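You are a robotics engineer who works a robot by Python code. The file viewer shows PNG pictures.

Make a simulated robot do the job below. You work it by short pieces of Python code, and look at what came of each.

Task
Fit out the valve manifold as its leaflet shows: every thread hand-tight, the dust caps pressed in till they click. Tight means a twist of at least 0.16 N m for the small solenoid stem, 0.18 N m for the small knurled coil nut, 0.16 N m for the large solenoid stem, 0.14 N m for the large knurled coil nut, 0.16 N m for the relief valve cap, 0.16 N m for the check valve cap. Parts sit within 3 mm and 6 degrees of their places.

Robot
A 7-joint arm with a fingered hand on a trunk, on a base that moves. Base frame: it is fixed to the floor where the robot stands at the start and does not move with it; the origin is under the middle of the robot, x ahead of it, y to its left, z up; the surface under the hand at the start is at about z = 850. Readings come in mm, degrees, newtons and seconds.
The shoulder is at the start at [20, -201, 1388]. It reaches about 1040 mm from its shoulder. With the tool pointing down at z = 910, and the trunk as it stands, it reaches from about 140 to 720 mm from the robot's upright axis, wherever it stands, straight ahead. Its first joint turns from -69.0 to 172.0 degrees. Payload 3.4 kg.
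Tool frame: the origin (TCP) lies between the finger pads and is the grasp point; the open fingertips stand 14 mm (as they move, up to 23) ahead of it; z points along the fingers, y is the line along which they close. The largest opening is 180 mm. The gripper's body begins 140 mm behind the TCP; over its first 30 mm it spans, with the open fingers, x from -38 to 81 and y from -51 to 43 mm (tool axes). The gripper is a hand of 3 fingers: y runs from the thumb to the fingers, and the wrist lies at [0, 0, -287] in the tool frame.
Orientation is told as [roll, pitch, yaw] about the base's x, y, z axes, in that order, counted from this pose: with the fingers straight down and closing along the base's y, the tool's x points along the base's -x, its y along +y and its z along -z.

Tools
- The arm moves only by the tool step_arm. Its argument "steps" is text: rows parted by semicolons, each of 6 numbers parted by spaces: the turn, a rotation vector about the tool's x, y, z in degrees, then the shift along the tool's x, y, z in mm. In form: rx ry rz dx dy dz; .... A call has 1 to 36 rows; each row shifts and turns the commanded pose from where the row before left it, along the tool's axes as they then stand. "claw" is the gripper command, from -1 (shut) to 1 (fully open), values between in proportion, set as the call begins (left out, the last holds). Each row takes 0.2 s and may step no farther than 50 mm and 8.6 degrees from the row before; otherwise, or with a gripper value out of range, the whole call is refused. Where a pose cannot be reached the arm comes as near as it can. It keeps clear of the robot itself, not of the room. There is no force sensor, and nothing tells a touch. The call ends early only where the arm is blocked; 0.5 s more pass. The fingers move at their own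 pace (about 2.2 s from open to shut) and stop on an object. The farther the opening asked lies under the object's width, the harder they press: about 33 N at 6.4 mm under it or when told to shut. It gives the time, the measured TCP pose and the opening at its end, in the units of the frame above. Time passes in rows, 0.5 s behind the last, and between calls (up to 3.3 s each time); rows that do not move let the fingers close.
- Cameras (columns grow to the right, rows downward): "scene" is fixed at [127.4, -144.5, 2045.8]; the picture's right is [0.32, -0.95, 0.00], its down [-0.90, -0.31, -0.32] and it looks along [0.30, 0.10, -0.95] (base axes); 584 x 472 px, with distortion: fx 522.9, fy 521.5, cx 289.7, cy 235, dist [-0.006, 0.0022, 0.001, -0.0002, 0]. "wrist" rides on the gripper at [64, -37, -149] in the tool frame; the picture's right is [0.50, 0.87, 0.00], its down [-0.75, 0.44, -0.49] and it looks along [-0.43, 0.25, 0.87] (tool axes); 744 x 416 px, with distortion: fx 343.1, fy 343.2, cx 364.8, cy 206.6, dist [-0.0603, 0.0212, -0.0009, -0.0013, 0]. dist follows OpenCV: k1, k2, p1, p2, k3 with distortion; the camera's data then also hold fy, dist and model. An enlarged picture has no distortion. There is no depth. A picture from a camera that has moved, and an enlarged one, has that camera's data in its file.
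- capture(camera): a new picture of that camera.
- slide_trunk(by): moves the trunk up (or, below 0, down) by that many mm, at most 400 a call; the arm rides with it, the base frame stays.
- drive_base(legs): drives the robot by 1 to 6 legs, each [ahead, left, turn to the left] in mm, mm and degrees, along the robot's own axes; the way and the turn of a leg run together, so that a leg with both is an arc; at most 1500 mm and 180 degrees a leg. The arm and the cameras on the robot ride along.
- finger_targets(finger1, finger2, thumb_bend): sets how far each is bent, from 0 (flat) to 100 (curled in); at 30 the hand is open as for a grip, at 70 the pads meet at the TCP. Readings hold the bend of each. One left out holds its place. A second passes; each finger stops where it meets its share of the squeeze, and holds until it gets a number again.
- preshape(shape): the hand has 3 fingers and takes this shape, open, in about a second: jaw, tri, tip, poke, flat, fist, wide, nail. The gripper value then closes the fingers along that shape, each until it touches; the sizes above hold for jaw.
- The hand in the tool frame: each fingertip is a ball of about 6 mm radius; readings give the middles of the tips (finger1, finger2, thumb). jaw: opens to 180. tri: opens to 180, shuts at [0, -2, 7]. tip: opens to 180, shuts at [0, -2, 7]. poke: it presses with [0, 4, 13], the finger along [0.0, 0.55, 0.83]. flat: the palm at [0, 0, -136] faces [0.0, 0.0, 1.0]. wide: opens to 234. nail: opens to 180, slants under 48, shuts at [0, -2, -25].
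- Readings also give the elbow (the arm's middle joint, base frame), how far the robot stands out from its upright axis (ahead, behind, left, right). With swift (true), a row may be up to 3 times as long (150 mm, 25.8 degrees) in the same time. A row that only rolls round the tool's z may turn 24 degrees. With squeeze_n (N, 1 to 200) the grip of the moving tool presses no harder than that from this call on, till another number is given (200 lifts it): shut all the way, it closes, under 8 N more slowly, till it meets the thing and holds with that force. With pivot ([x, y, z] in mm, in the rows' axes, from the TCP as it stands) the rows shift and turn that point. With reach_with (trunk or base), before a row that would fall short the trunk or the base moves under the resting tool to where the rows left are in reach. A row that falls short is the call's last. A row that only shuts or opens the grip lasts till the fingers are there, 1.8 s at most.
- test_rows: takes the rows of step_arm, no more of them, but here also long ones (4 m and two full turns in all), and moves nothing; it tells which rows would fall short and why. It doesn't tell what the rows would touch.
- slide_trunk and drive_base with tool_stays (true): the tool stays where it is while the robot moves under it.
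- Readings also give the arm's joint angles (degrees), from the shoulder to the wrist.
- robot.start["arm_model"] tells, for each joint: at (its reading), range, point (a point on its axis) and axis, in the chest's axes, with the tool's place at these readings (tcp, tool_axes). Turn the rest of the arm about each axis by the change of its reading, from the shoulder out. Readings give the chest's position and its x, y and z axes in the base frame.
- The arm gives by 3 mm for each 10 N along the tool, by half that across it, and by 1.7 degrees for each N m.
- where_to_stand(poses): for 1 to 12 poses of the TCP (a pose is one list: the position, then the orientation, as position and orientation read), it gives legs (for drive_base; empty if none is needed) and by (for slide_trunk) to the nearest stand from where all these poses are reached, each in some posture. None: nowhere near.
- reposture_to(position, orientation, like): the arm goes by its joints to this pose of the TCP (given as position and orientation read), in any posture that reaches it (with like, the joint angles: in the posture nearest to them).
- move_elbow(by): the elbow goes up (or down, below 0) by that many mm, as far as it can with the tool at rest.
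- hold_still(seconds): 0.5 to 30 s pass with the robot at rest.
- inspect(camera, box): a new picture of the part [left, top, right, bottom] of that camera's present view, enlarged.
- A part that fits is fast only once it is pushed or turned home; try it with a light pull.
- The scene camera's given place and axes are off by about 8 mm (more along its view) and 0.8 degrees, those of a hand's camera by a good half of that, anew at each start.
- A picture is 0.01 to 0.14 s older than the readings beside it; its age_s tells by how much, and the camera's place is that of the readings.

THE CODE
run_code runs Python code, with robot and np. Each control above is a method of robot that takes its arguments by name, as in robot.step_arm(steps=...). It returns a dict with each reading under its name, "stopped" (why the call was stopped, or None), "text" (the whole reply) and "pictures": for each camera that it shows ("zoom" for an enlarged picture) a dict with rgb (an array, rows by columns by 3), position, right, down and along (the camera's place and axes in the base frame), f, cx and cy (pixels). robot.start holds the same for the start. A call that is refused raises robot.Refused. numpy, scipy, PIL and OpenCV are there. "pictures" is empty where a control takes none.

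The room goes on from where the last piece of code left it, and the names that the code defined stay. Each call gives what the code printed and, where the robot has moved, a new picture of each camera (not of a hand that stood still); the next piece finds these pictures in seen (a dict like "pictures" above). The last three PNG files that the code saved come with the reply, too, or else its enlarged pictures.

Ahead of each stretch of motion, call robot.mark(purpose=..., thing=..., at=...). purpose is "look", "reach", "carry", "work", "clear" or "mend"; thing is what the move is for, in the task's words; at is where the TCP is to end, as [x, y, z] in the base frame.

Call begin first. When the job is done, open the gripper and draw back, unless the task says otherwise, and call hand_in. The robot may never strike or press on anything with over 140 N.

Request:
begin()

```text
The code runs in /workdir/runs/start0.
clock: 0.0
position: [434.2, -428.9, 1205.6]
orientation: [0.0, 0.1, -0.1]
gripper_width: 179.6
shape: jaw
bend: [30.0, 30.0, 30.0]
fingertips: [[83.6, 47.9, 7.0], [-83.3, 47.9, 7.3], [0.4, -96.1, 7.1]]
joint angles: [-17.1, 115.2, 13.0, 100.0, -67.4, 80.6, 104.9]
elbow: [101.4, -545.2, 1542.0]
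trunk travel left (down, up): [-494.0, 48.0]
robot x, y, heading: [2.4, -0.0, -0.1]
stands out: [527.0, 256.0, 239.0, 633.0]
chest position: [2.7, -7.5, 1387.5]
chest axes: [[1.0, 0.0, -0.0032], [0.0, 1.0, 0.0059], [0.0032, -0.0059, 1.0]]
at 0 s; pictures: scene, wrist
```

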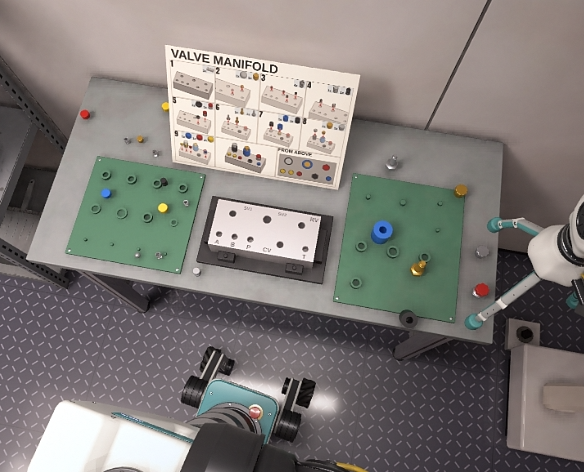

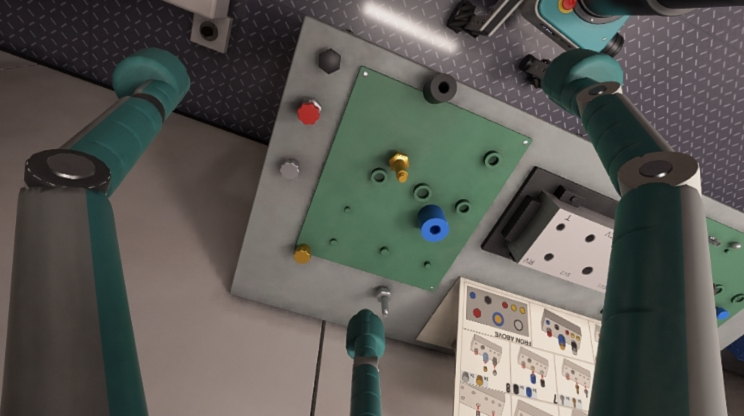

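```python
from PIL import Image
import cv2, json
print({k:v for k,v in robot.start.items() if k not in('pictures','text')})
def sv(p,name,sc=1):
    im=Image.fromarray(p['rgb'] if isinstance(p,dict) else p)
    if sc!=1: im=im.resize((int(im.width*sc),int(im.height*sc)),Image.LANCZOS)
    im.save(name)
r=robot.inspect(camera='scene',box=[160,40,365,195]); print(r['text']); z=r['pictures']['zoom']; print(z['rgb'].shape); sv(z,'a.png')
print({k:v for k,v in z.items() if k!='rgb'})
print({k:v for k,v in robot.start['pictures']['scene'].items() if k!='rgb'})
print({k:v for k,v in robot.start['pictures']['wrist'].items() if k!='rgb'})
```

```text
{'stopped': None, 'clock': 0.0, 'position': [434.2, -428.9, 1205.6], 'orientation': [0.0, 0.1, -0.1], 'gripper_width': 179.6, 'shape': 'jaw', 'bend': [30.0, 30.0, 30.0], 'fingertips': [[83.6, 47.9, 7.0], [-83.3, 47.9, 7.3], [0.4, -96.1, 7.1]], 'joint angles': [-17.1, 115.2, 13.0, 100.0, -67.4, 80.6, 104.9], 'elbow': [101.4, -545.2, 1542.0], 'trunk travel left (down, up)': [-494.0, 48.0], 'robot x, y, heading': [2.4, -0.0, -0.1], 'stands out': [527.0, 256.0, 239.0, 633.0], 'chest position': [2.7, -7.5, 1387.5], 'chest axes': [[1.0, 0.0, -0.0032], [0.0, 1.0, 0.0059], [0.0032, -0.0059, 1.0]], 'arm_model': {'at': [-17.14, 115.2, 12.96, 100.04, -67.39, 80.56, 104.92], 'range': [[-66.0, 170.0], [-23.0, 147.0], [-147.0, 147.0], [2.0, 144.0], [-164.0, 164.0], [-115.0, 115.0], [-172.0, 172.0]], 'point': [[17.5, -117.9, 1.3], [17.5, -192.8, 1.7], [31.9, -297.0, 49.3], [97.3, -537.0, 157.5], [215.3, -536.5, 151.5], [428.8, -411.7, 111.5], [429.0, -412.3, 56.5]], 'axis': [[0.0, -1.0, 0.0059], [-0.9561, 0.0017, 0.293], [0.1248, -0.9024, 0.4124], [0.0439, 0.4203, 0.9063], [0.9543, 0.2509, -0.1626], [-0.2561, 0.9666, -0.0117], [0.0044, -0.0109, -0.9999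]], 'slides': [False, False, False, False, False, False, False], 'tcp': [430.0, -414.9, -175.7], 'tool_axes': [[-1.0, 0.0014, -0.0044], [0.0015, 0.9999, -0.0109], [0.0044, -0.0109, -0.9999]]}}
2.84 times; it has an f, cx and cy of its own
(475, 584, 3)
{'position': array([ 127.4, -144.5, 2045.8]), 'right': array([ 0.322 , -0.9467,  0.    ]), 'down': array([-0.8982, -0.3055, -0.316 ]), 'along': array([ 0.2992,  0.1018, -0.9488]), 'f': 1486.7, 'cx': 369.2, 'cy': 573.1, 'age_s': 0.03}
{'position': array([ 127.4, -144.5, 2045.8]), 'right': array([ 0.322 , -0.9467,  0.    ]), 'down': array([-0.8982, -0.3055, -0.316 ]), 'along': array([ 0.2992,  0.1018, -0.9488]), 'f': 522.9, 'cx': 289.7, 'cy': 235.0, 'fy': 521.5, 'dist': array([-0.006 ,  0.0022,  0.001 , -0.0002,  0.    ]), 'model': 'radial', 'age_s': 0.03}
{'position': array([ 369.6, -466.2, 1352.4]), 'right': array([-0.4979,  0.8672,  0.0012]), 'down': array([0.7549, 0.4327, 0.4929]), 'along': array([ 0.427 ,  0.2464, -0.87  ]), 'f': 343.1, 'cx': 364.8, 'cy': 206.6, 'fy': 343.2, 'dist': array([-0.0603,  0.0212, -0.0009, -0.0013,  0.    ]), 'model': 'radial', 'age_s': 0.048}
at 0 s; pictures: a.png
```

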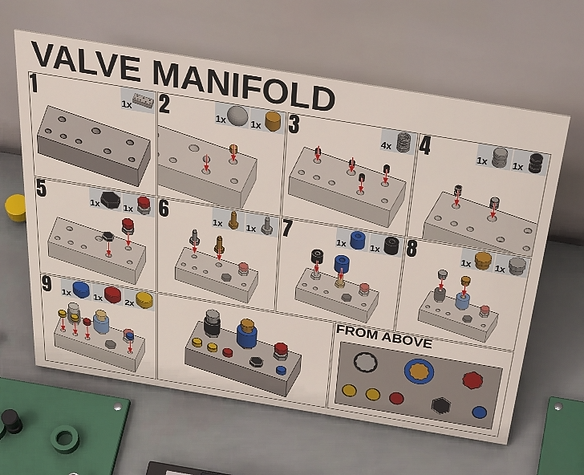

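```python
def zoom(cam,box,name=None,sc=1):
    r=robot.inspect(camera=cam,box=[int(b) for b in box]); z=r['pictures']['zoom']
    if name: sv(z,name,sc)
    return z
zoom('scene',[165,58,265,130],'a.png',2)
zoom('scene',[255,68,355,145],'b.png',2)
zoom('scene',[165,105,265,180],'c.png',2)
```

```text
at 0 s; pictures: a.png, b.png, c.png
```

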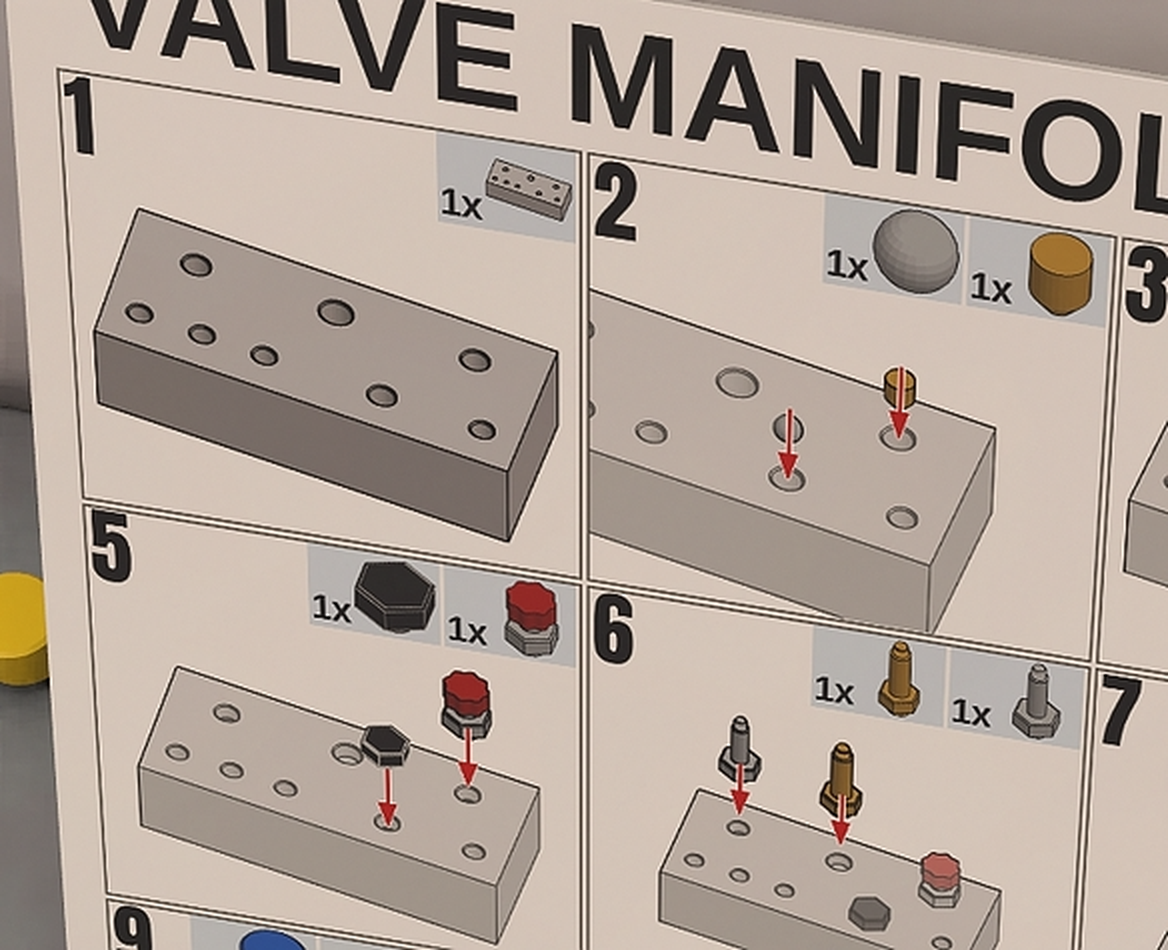

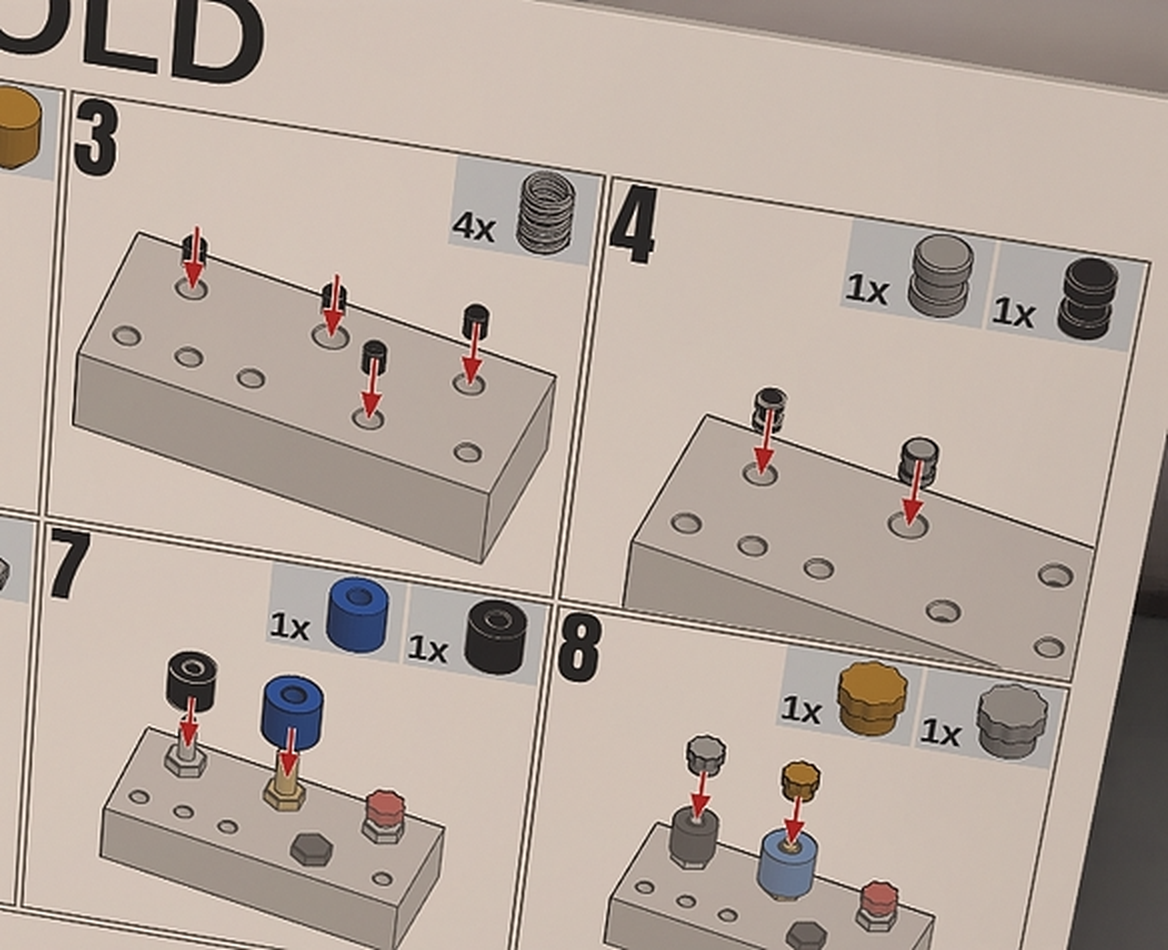

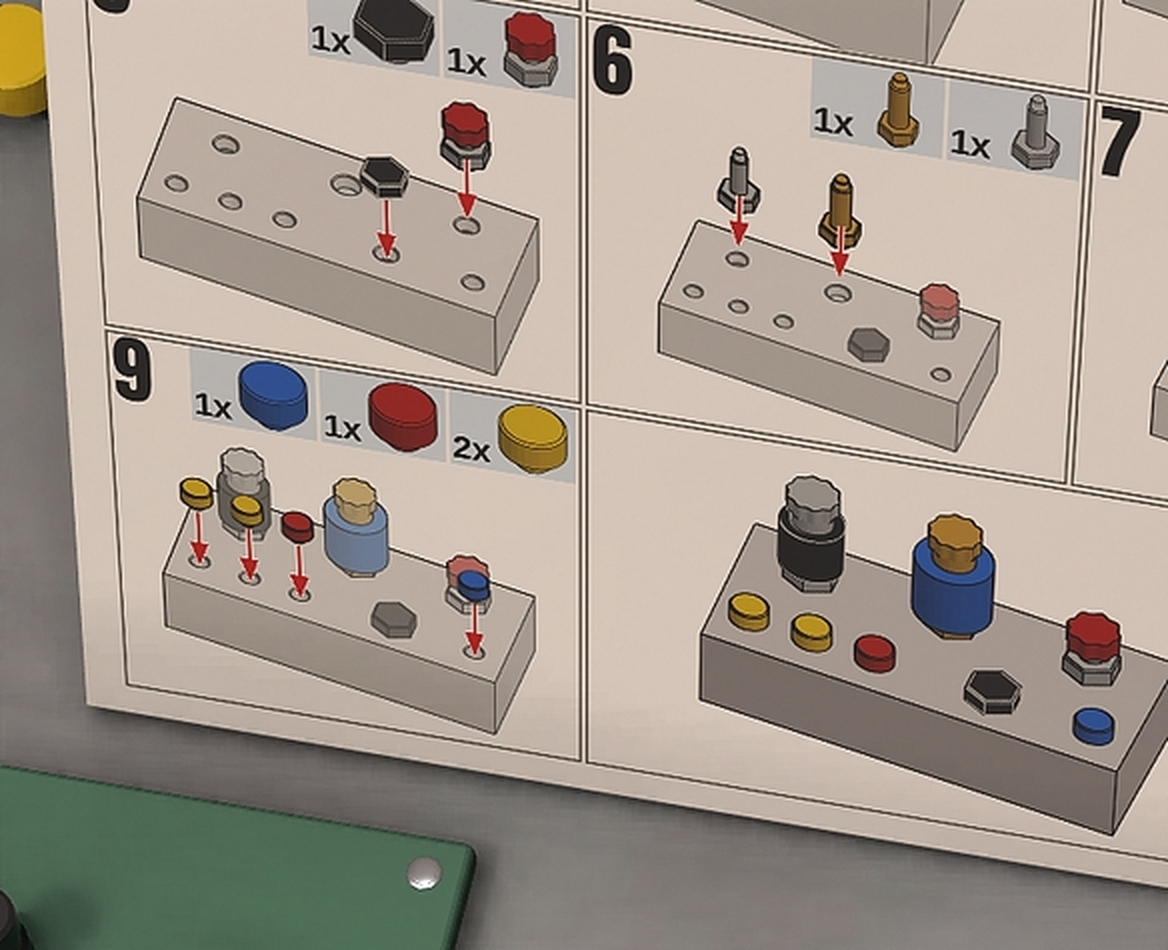

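```python
zoom('scene',[250,115,350,192],'a.png',2)
zoom('scene',[65,95,215,280],'b.png',2)
zoom('scene',[325,145,505,335],'c.png',2)
```

```text
at 0 s; pictures: a.png, b.png, c.png
```

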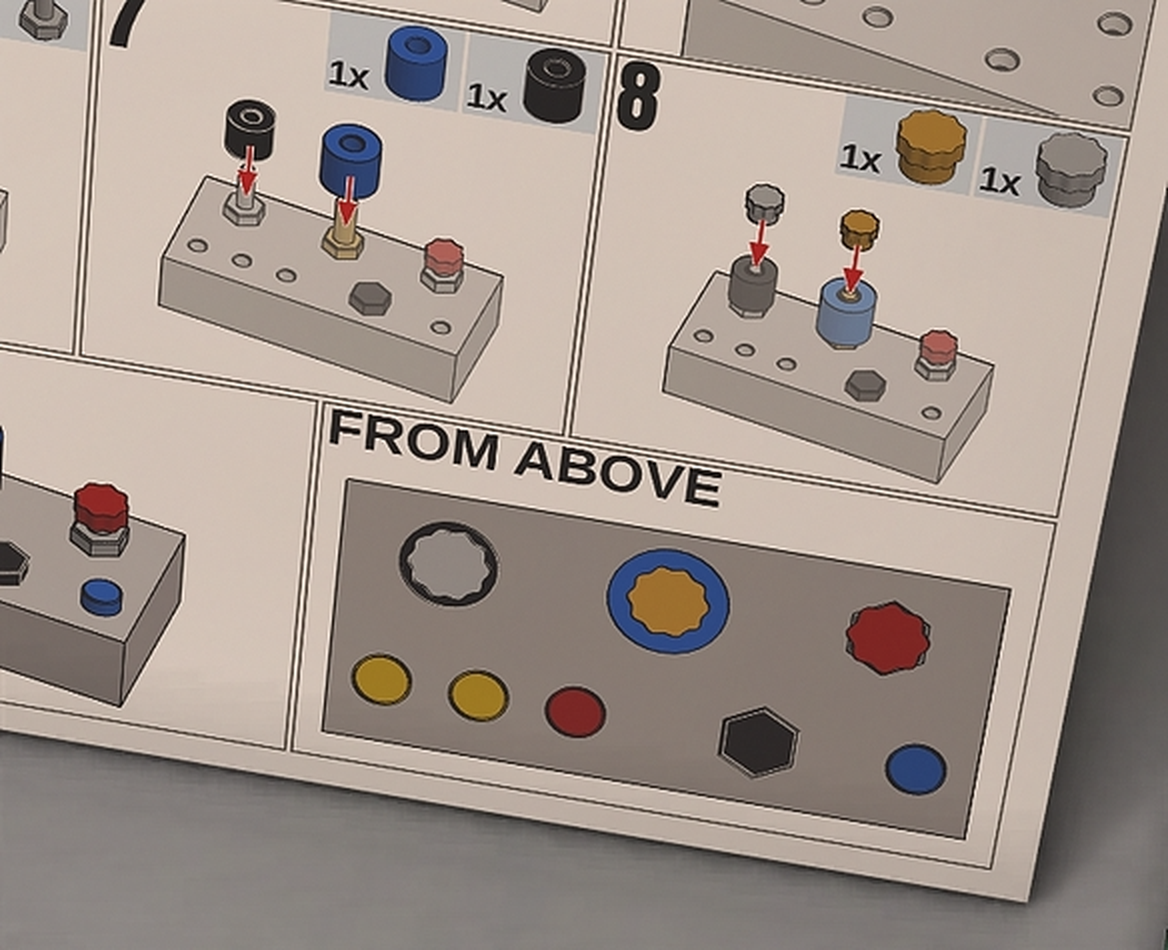

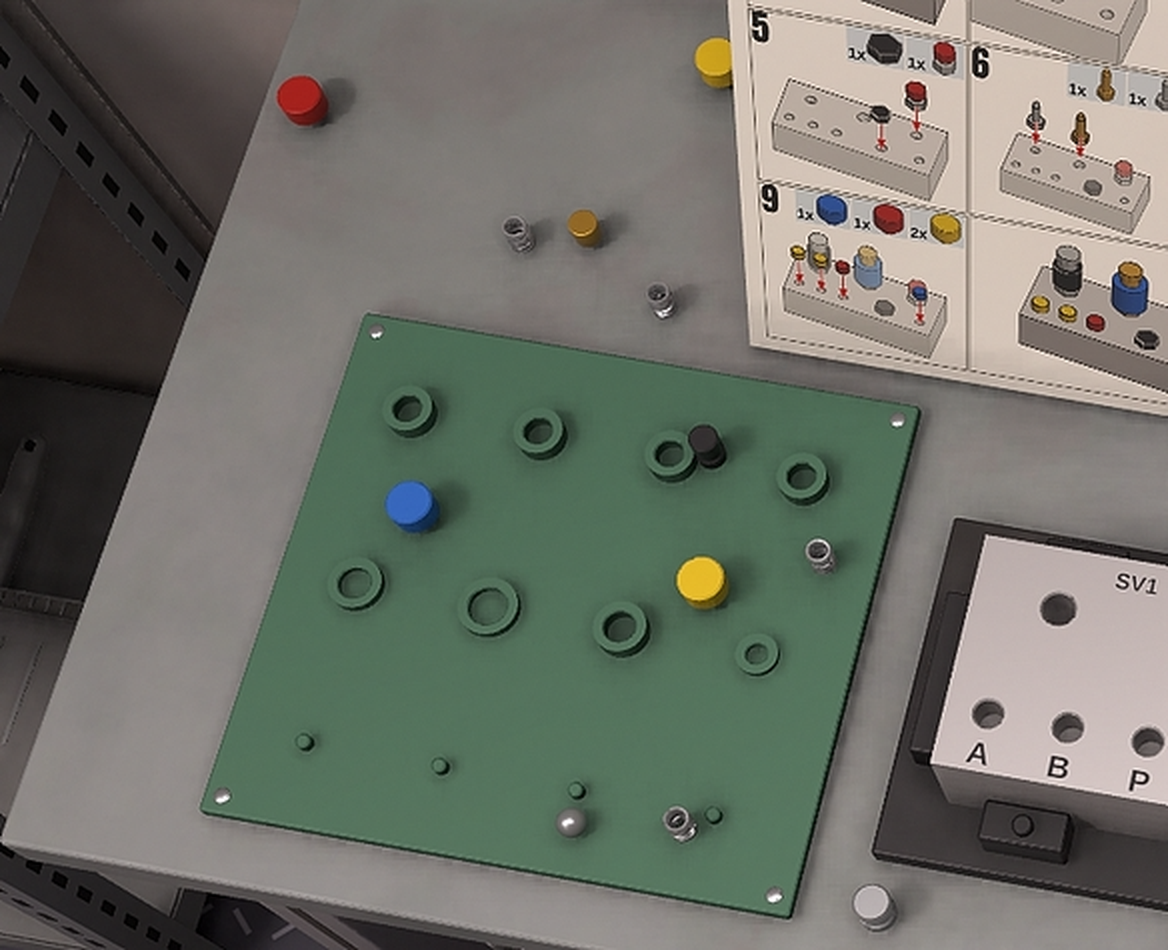

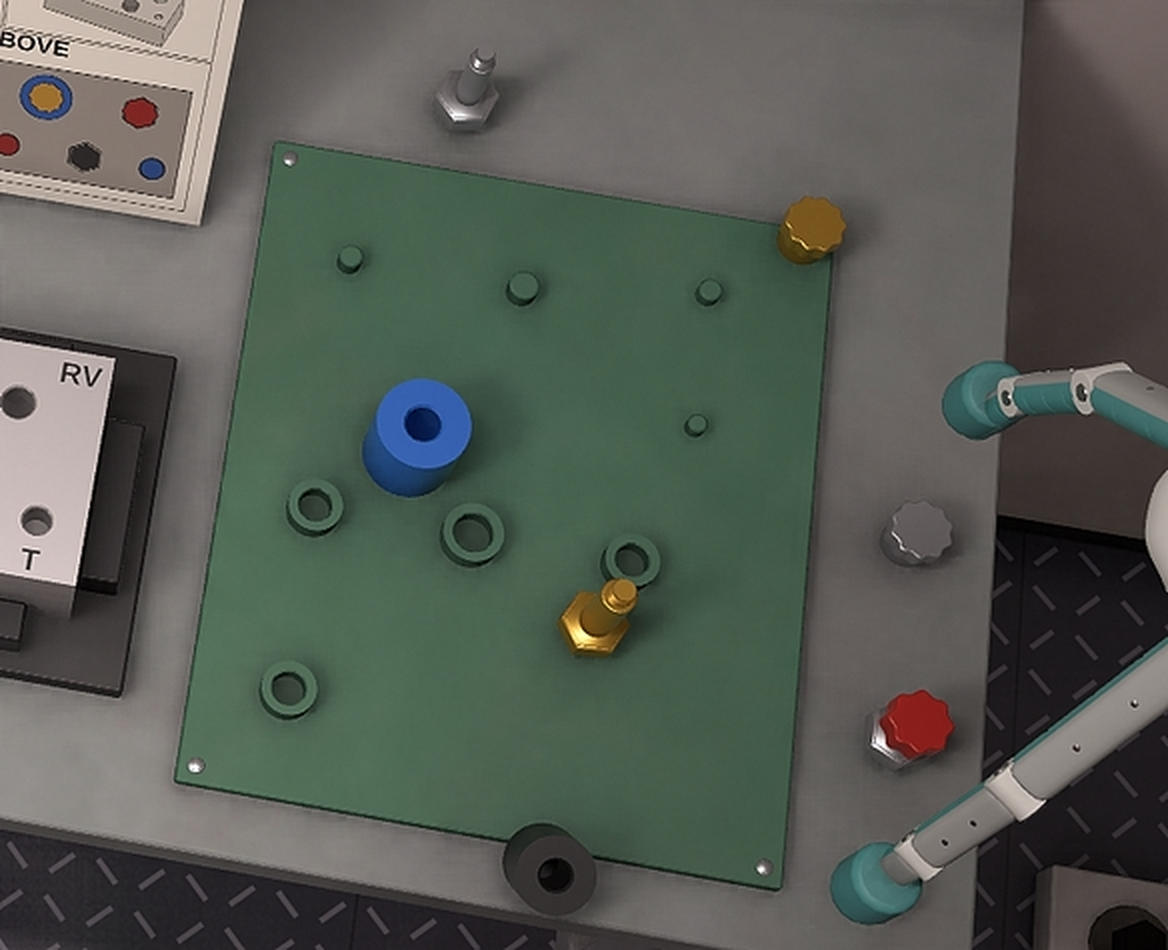

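```python
zoom('scene',[190,185,340,295],'a.png',2)
zoom('wrist',[230,10,540,330],'b.png',2)
zoom('wrist',[460,150,744,350],'c.png',2)
```

```text
at 0 s; pictures: a.png, b.png, c.png
```

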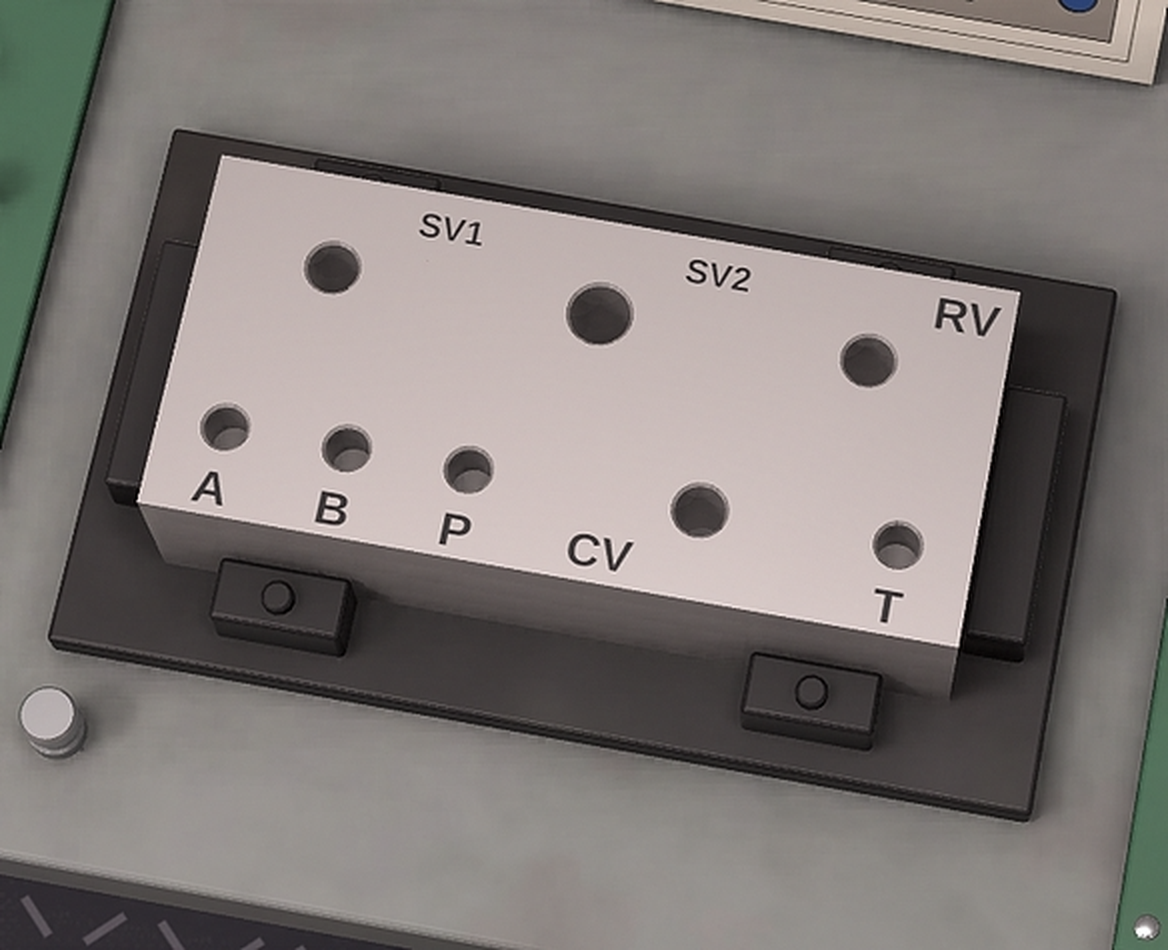

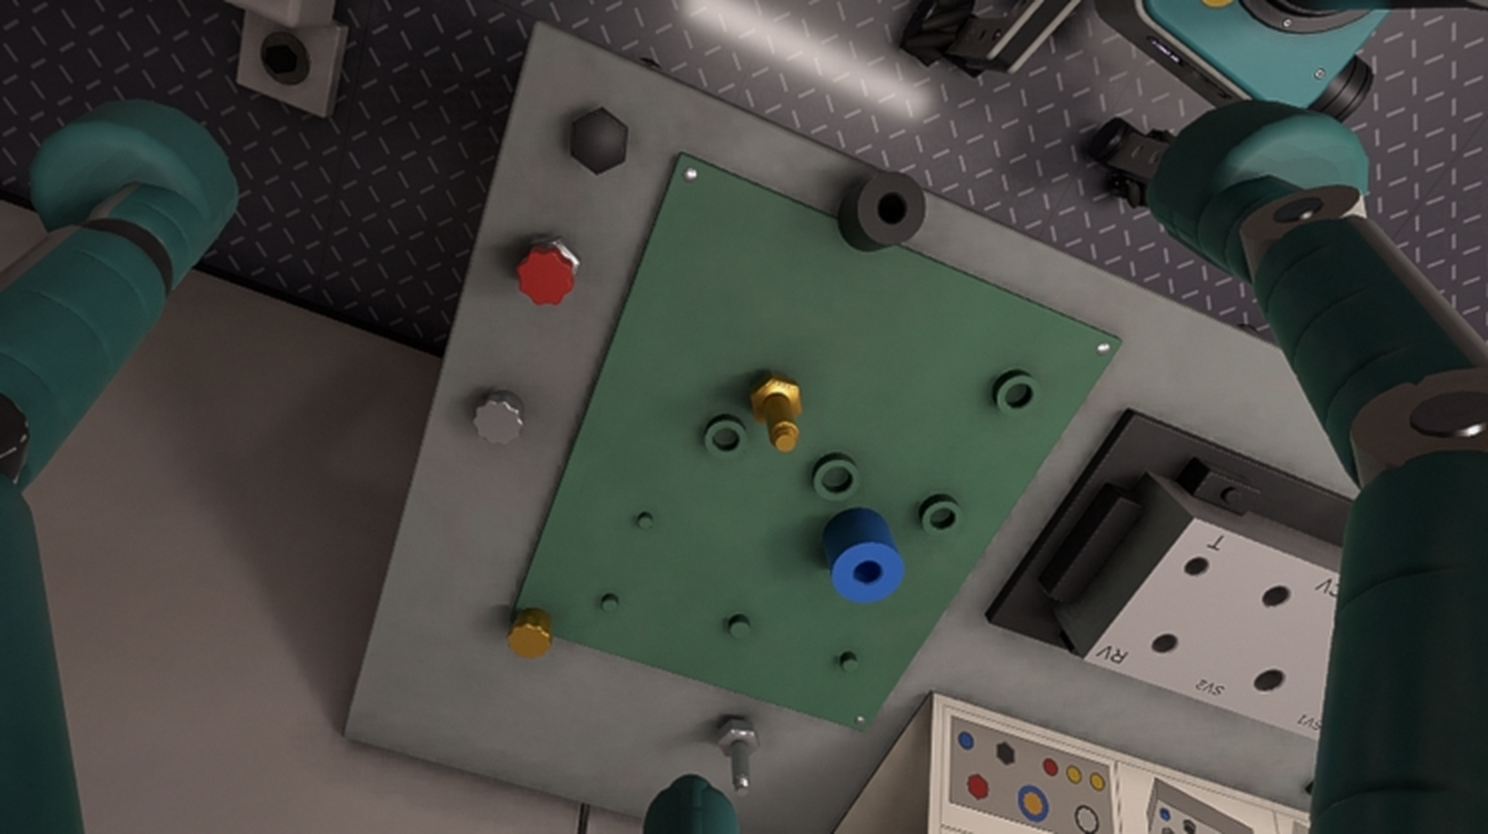

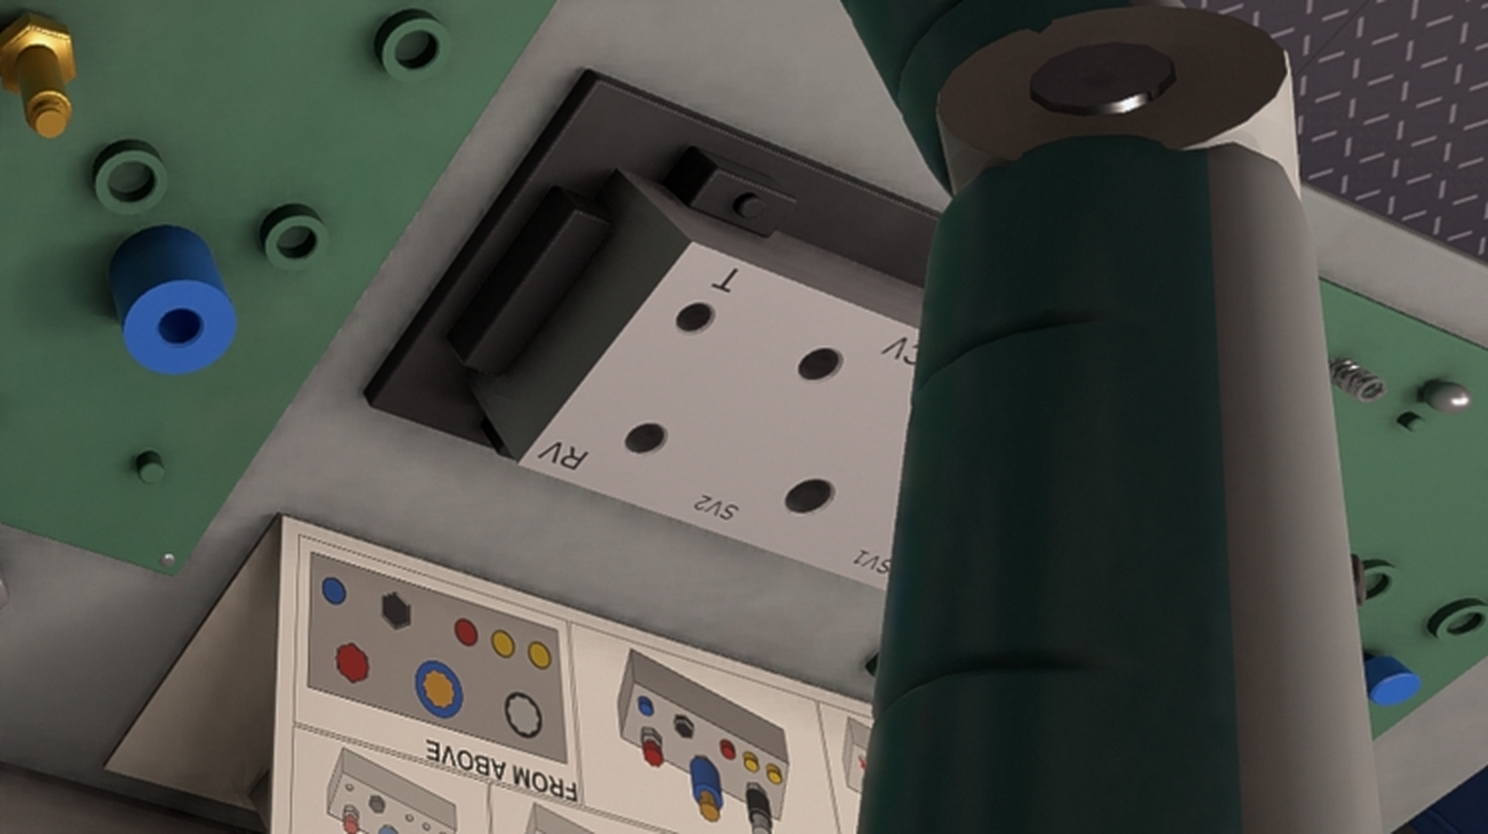

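```python
from scipy.spatial.transform import Rotation as Rot
from scipy.optimize import least_squares
np.set_printoptions(precision=2,suppress=True,linewidth=150)
def camR(p): return np.array([p['right'],p['down'],p['along']],float)  # rows
def Kd(p):
    f=p['f']; fy=p.get('fy',f)
    return np.array([[f,0,p['cx']],[0,fy,p['cy']],[0,0,1.]]), np.array(p.get('dist',[0,0,0,0,0]),float)
def ray(p,uv):
    K,d=Kd(p); x=cv2.undistortPoints(np.array([[uv]],float),K,d)[0,0]
    v=camR(p).T@np.array([x[0],x[1],1]); return np.array(p['position'],float),v/np.linalg.norm(v)
def atz(p,uv,z):
    o,v=ray(p,uv); return o+v*(z-o[2])/v[2]
def proj(p,X):
    X=np.atleast_2d(np.array(X,float)); K,d=Kd(p); Xc=(X-p['position'])@camR(p).T
    uv,_=cv2.projectPoints(Xc.reshape(-1,1,3),np.zeros(3),np.zeros(3),K,d); uv=uv.reshape(-1,2)
    return uv[0] if len(uv)==1 else uv
def tri(rays):
    A=np.zeros((3,3));b=np.zeros(3)
    for o,v in rays:
        M=np.eye(3)-np.outer(v,v);A+=M;b+=M@o
    X=np.linalg.solve(A,b); return X,[float(np.linalg.norm(np.cross(X-o,v))) for o,v in rays]
S0=robot.start['pictures']['scene']; W0=robot.start['pictures']['wrist']
def mosaic(ims,name,cols=3,size=400):
    rows=(len(ims)+cols-1)//cols
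    M=np.zeros((rows*size,cols*size,3),np.uint8)
    for i,im in enumerate(ims):
        h,w=im.shape[:2]; s=size/max(h,w); t=cv2.resize(im,(int(w*s),int(h*s)),interpolation=cv2.INTER_CUBIC)
        M[(i//cols)*size:(i//cols)*size+t.shape[0],(i%cols)*size:(i%cols)*size+t.shape[1]]=t
    Image.fromarray(M).save(name)
px={'redcap':(85,115),'ycap2':(165,106),'spr1':(126,140),'poppet':(139,139),'spr2':(155,154),'bspool':(165,182),'spr3':(186,203),'ycap1':(163,208),'bluecap':(106,193),'ball':(137,255),'spr4':(159,255),'sspool':(197,271),
'sstem':(393,163),'bnut':(461,190),'bcoil':(381,231),'bstem':(418,267),'snut':(482,252),'rv':(481,290),'kcoil':(408,319)}
Z={}
def crop(z,c,h):
    u,v=[int(round(a)) for a in c]; im=cv2.copyMakeBorder(z['rgb'],h,h,h,h,cv2.BORDER_CONSTANT)
    return im[v:v+2*h,u:u+2*h]
ims=[]
for k,(u,v) in px.items():
    z=zoom('scene',[u-48,v-39,u+48,v+39]); Z[k]=z
    c=proj(z,atz(S0,(u,v),860)); ims.append(crop(z,c,55 if len(ims)<12 else 90))
print(z['f'],z['rgb'].shape)
mosaic(ims[:12],'a.png',4,350); mosaic(ims[12:],'b.png',4,350)
for k,uv in px.items(): print(k,atz(S0,uv,860))
```

```text
3172.5 (475, 584, 3)
redcap [642.03 591.1  860.  ]
ycap2 [733.39 405.11 860.  ]
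spr1 [609.37 459.88 860.  ]
poppet [622.64 429.66 860.  ]
spr2 [596.49 373.96 860.  ]
bspool [533.3  319.59 860.  ]
spr3 [498.04 248.93 860.  ]
ycap1 [467.89 296.93 860.  ]
bluecap [459.41 445.36 860.  ]
ball [338.13 307.95 860.  ]
spr4 [354.84 258.75 860.  ]
sspool [347.49 159.15 860.  ]
sstem [ 765.43 -201.02  860.  ]
bnut [ 748.28 -379.01  860.  ]
bcoil [ 581.44 -221.18  860.  ]
bstem [ 523.2  -327.37  860.  ]
snut [ 607.8  -461.77  860.  ]
rv [ 516.7  -478.99  860.  ]
kcoil [ 397.17 -336.23  860.  ]
at 0 s; pictures: a.png, b.png
```

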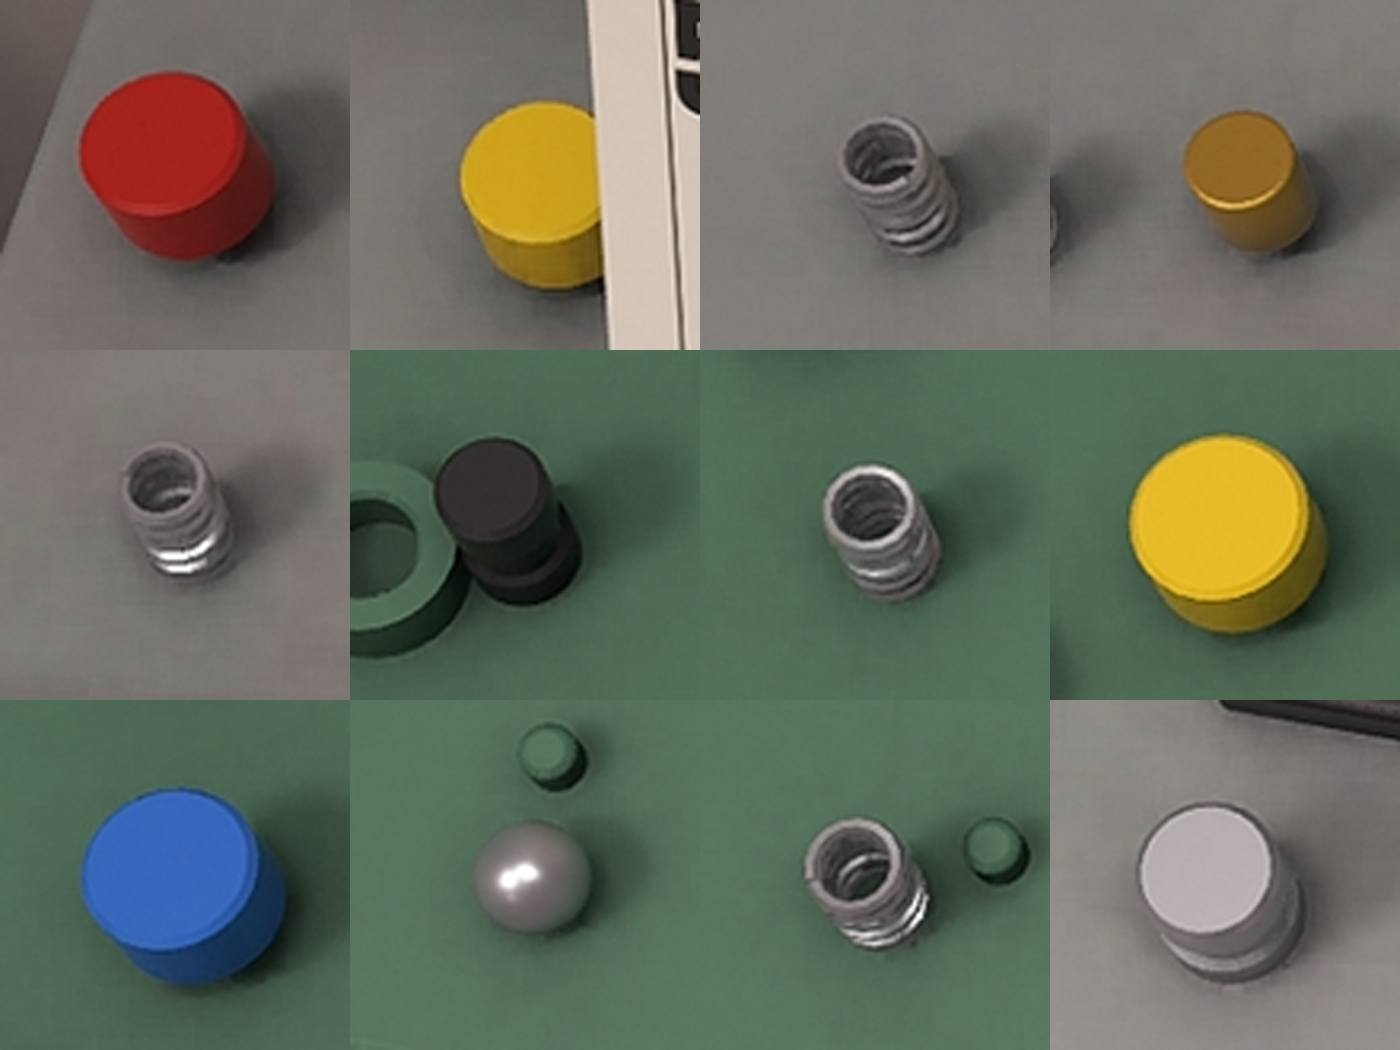

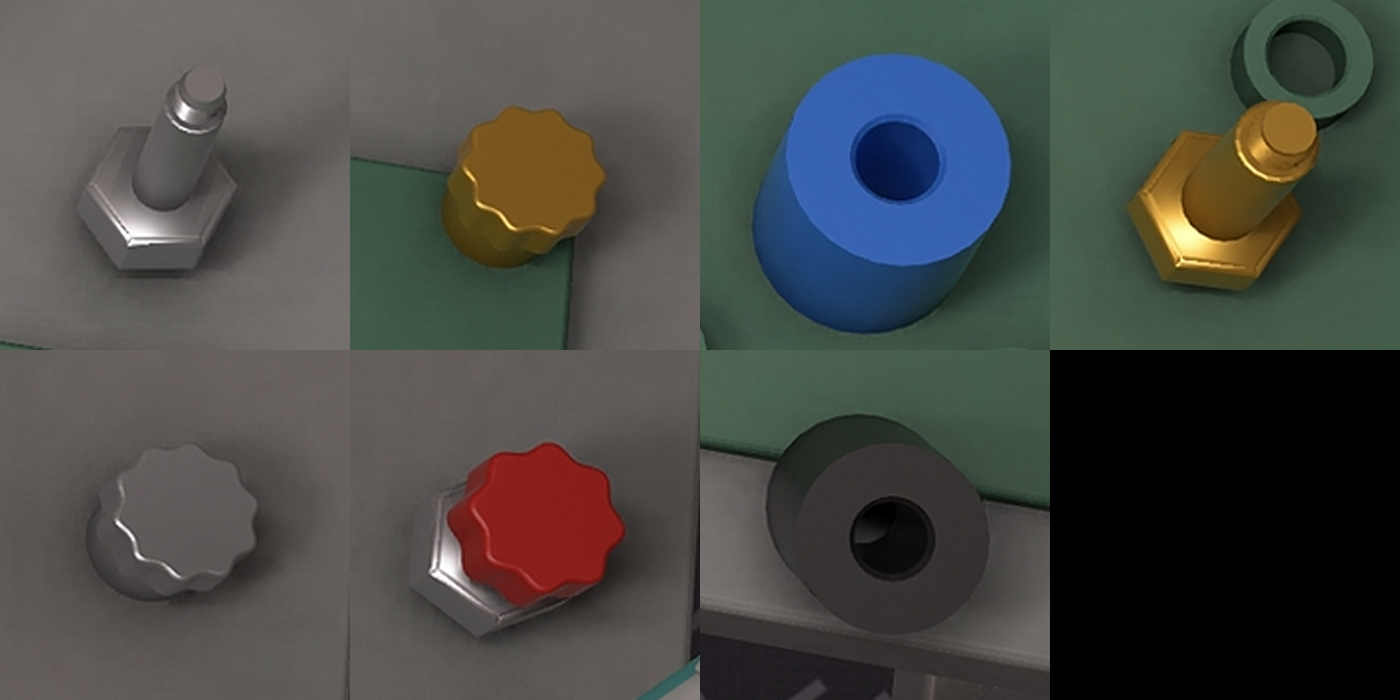

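```python
zoom('scene',[455,190,584,340],'a.png',2)
zoom('wrist',[90,30,250,190],'b.png',1.5)
zoom('wrist',[290,280,450,416],'c.png',1.5)
print(robot.start['text'])
```

```text
clock: 0.0
position: [434.2, -428.9, 1205.6]
orientation: [0.0, 0.1, -0.1]
gripper_width: 179.6
shape: jaw
bend: [30.0, 30.0, 30.0]
fingertips: [[83.6, 47.9, 7.0], [-83.3, 47.9, 7.3], [0.4, -96.1, 7.1]]
joint angles: [-17.1, 115.2, 13.0, 100.0, -67.4, 80.6, 104.9]
elbow: [101.4, -545.2, 1542.0]
trunk travel left (down, up): [-494.0, 48.0]
robot x, y, heading: [2.4, -0.0, -0.1]
stands out: [527.0, 256.0, 239.0, 633.0]
chest position: [2.7, -7.5, 1387.5]
chest axes: [[1.0, 0.0, -0.0032], [0.0, 1.0, 0.0059], [0.0032, -0.0059, 1.0]]
at 0 s; pictures: a.png, b.png, c.png
```

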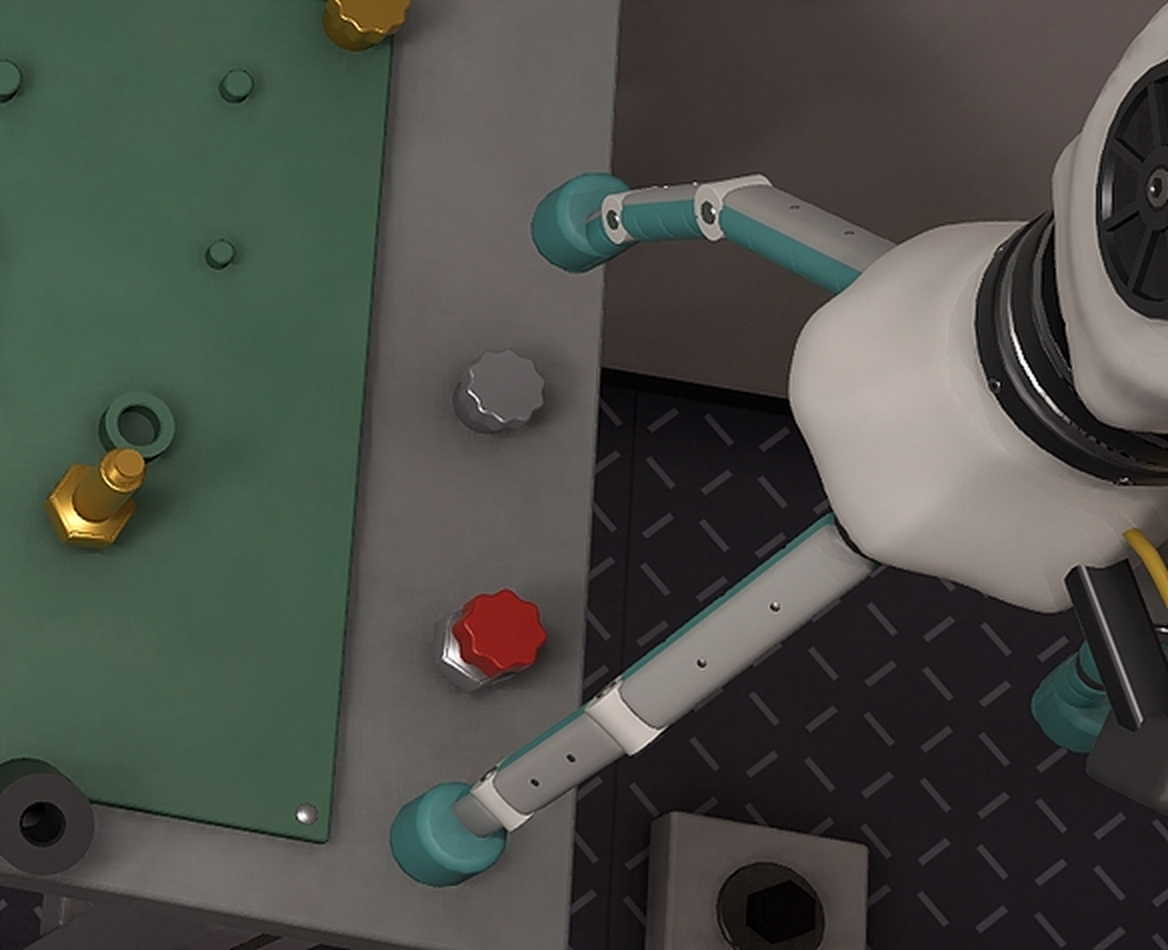

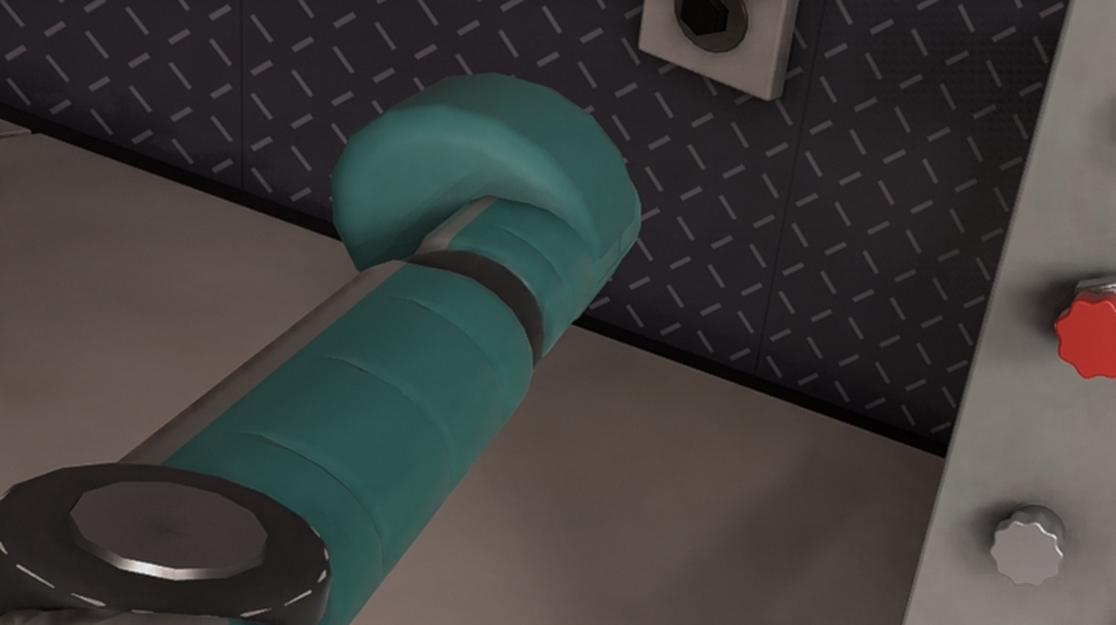

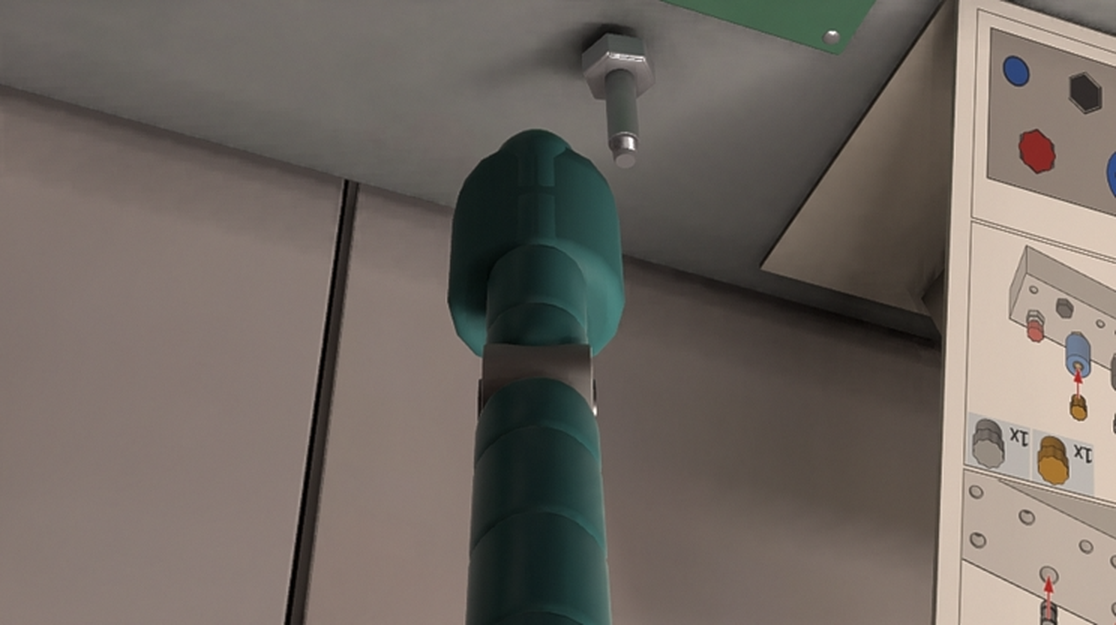

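```python
def zpt(cam,base,uv,h=48,asp=None):
    if cam=='scene': return zoom(cam,[uv[0]-48,uv[1]-39,uv[0]+48,uv[1]+39])
    return zoom(cam,[uv[0]-62,uv[1]-35,uv[0]+62,uv[1]+35])
def cen(z,base,uv):
    o,v=ray(base,uv); return proj(z,o+v*500)
def blob(z,c,h,dark=True,th=None):
    g=cv2.cvtColor(z['rgb'],cv2.COLOR_RGB2GRAY).astype(float); u,v=int(c[0]),int(c[1])
    u0,v0=max(u-h,0),max(v-h,0); s=cv2.GaussianBlur(g[v0:v+h,u0:u+h],(0,0),0.8)
    bg=np.median(np.r_[s[0],s[-1],s[:,0],s[:,-1]])
    t=th if th else ((bg+s.min())/2 if dark else bg+0.3*(s.max()-bg))
    m=(s<t) if dark else (s>t)
    cs,_=cv2.findContours(m.astype(np.uint8),cv2.RETR_EXTERNAL,cv2.CHAIN_APPROX_NONE)
    cc=max(cs,key=cv2.contourArea); e=cv2.fitEllipse(cc); return np.array(e[0])+[u0,v0],e[1]
holes_px={'SV1':(232.5,213.5),'SV2':(267,219.5),'RV':(302,226),'A':(219,234),'B':(234.5,237),'P':(250,240),'CV':(280,245),'T':(305,249.5)}
HS={}
for k,uv in holes_px.items():
    z=zpt('scene',S0,uv); c=cen(z,S0,uv); g=cv2.cvtColor(z['rgb'],cv2.COLOR_RGB2GRAY); bg=np.median(g[int(c[1])-35:int(c[1])+35,int(c[0])-35:int(c[0])+35])
    p,ax=blob(z,c,38,True,bg*0.88); HS[k]=ray(z,p); print(k,p-c,ax)
wpx={'T':(561,227),'CV':(590,238),'RV':(549,257),'SV2':(587,270)}
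HW={}
for k,uv in wpx.items():
    z=zpt('wrist',W0,uv); c=cen(z,W0,uv); p,ax=blob(z,c,50); HW[k]=ray(z,p); print(k,p-c,ax,tri([HS[k],HW[k]]))
for s,w in [((355,177),(432,288)),((337,299),(527,142)),((451,319),(365,73))]:
    z=zpt('scene',S0,s); p,ax=blob(z,cen(z,S0,s),16,False); r1=ray(z,p)
    z=zpt('wrist',W0,w); p,ax=blob(z,cen(z,W0,w),22,False); r2=ray(z,p); print(tri([r1,r2]))
for uv in [(27,262),(497,338),(503,143),(91,79)]: print('bench',atz(S0,uv,850))
for uv in [(173,163),(338,189)]: print('leaf',atz(S0,uv,850))
```

```text
SV1 [ 0.53 -0.59] (40.77761459350586, 44.23394012451172)
SV2 [-0.39 -0.83] (48.78938674926758, 52.124942779541016)
RV [-3.03 -4.19] (41.332706451416016, 44.545623779296875)
A [-1.11 -1.1 ] (36.456703186035156, 38.97538375854492)
B [-0.31 -2.63] (36.860504150390625, 39.170082092285156)
P [ 0.63 -4.13] (37.28386688232422, 39.2892951965332)
CV [-1.1  -2.95] (43.16518020629883, 45.175567626953125)
T [ 1.85 -3.25] (37.733036041259766, 39.42094421386719)
T [-4.08 -0.81] (36.06332015991211, 52.4391975402832) (array([462.72, -67.59, 921.56]), [0.8475299016318789, 0.8475299016318344])
CV [-1.34  1.15] (39.17053985595703, 60.497337341308594) (array([454.32,  -9.93, 921.48]), [0.9301157428507039, 0.9301157428506135])
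RV [-3.27 -1.46] (38.477294921875, 57.26970672607422) (array([513.67, -41.75, 921.58]), [0.9256903036008141, 0.9256903036007792])
SV2 [0.12 2.71] (41.63087463378906, 67.41565704345703) (array([502.15,  37.78, 921.38]), [1.062684350004706, 1.062684350004709])
(array([ 701.62, -124.07,  856.59]), [1.642485207606462, 1.6424852076062728])
(array([ 392.44, -169.32,  856.03]), [0.8933778183416631, 0.8933778183416459])
(array([ 430.72, -429.02,  854.46]), [0.41369408161692695, 0.41369408161700094])
bench [240.09 552.   850.  ]
bench [ 422.57 -539.71  850.  ]
bench [ 917.1  -453.86  850.  ]
bench [751.89 630.84 850.  ]
leaf [591.71 325.06 850.  ]
leaf [657.47 -90.89 850.  ]
at 0 s; pictures: 049_zoom.png, 050_zoom.png, 051_zoom.png
```

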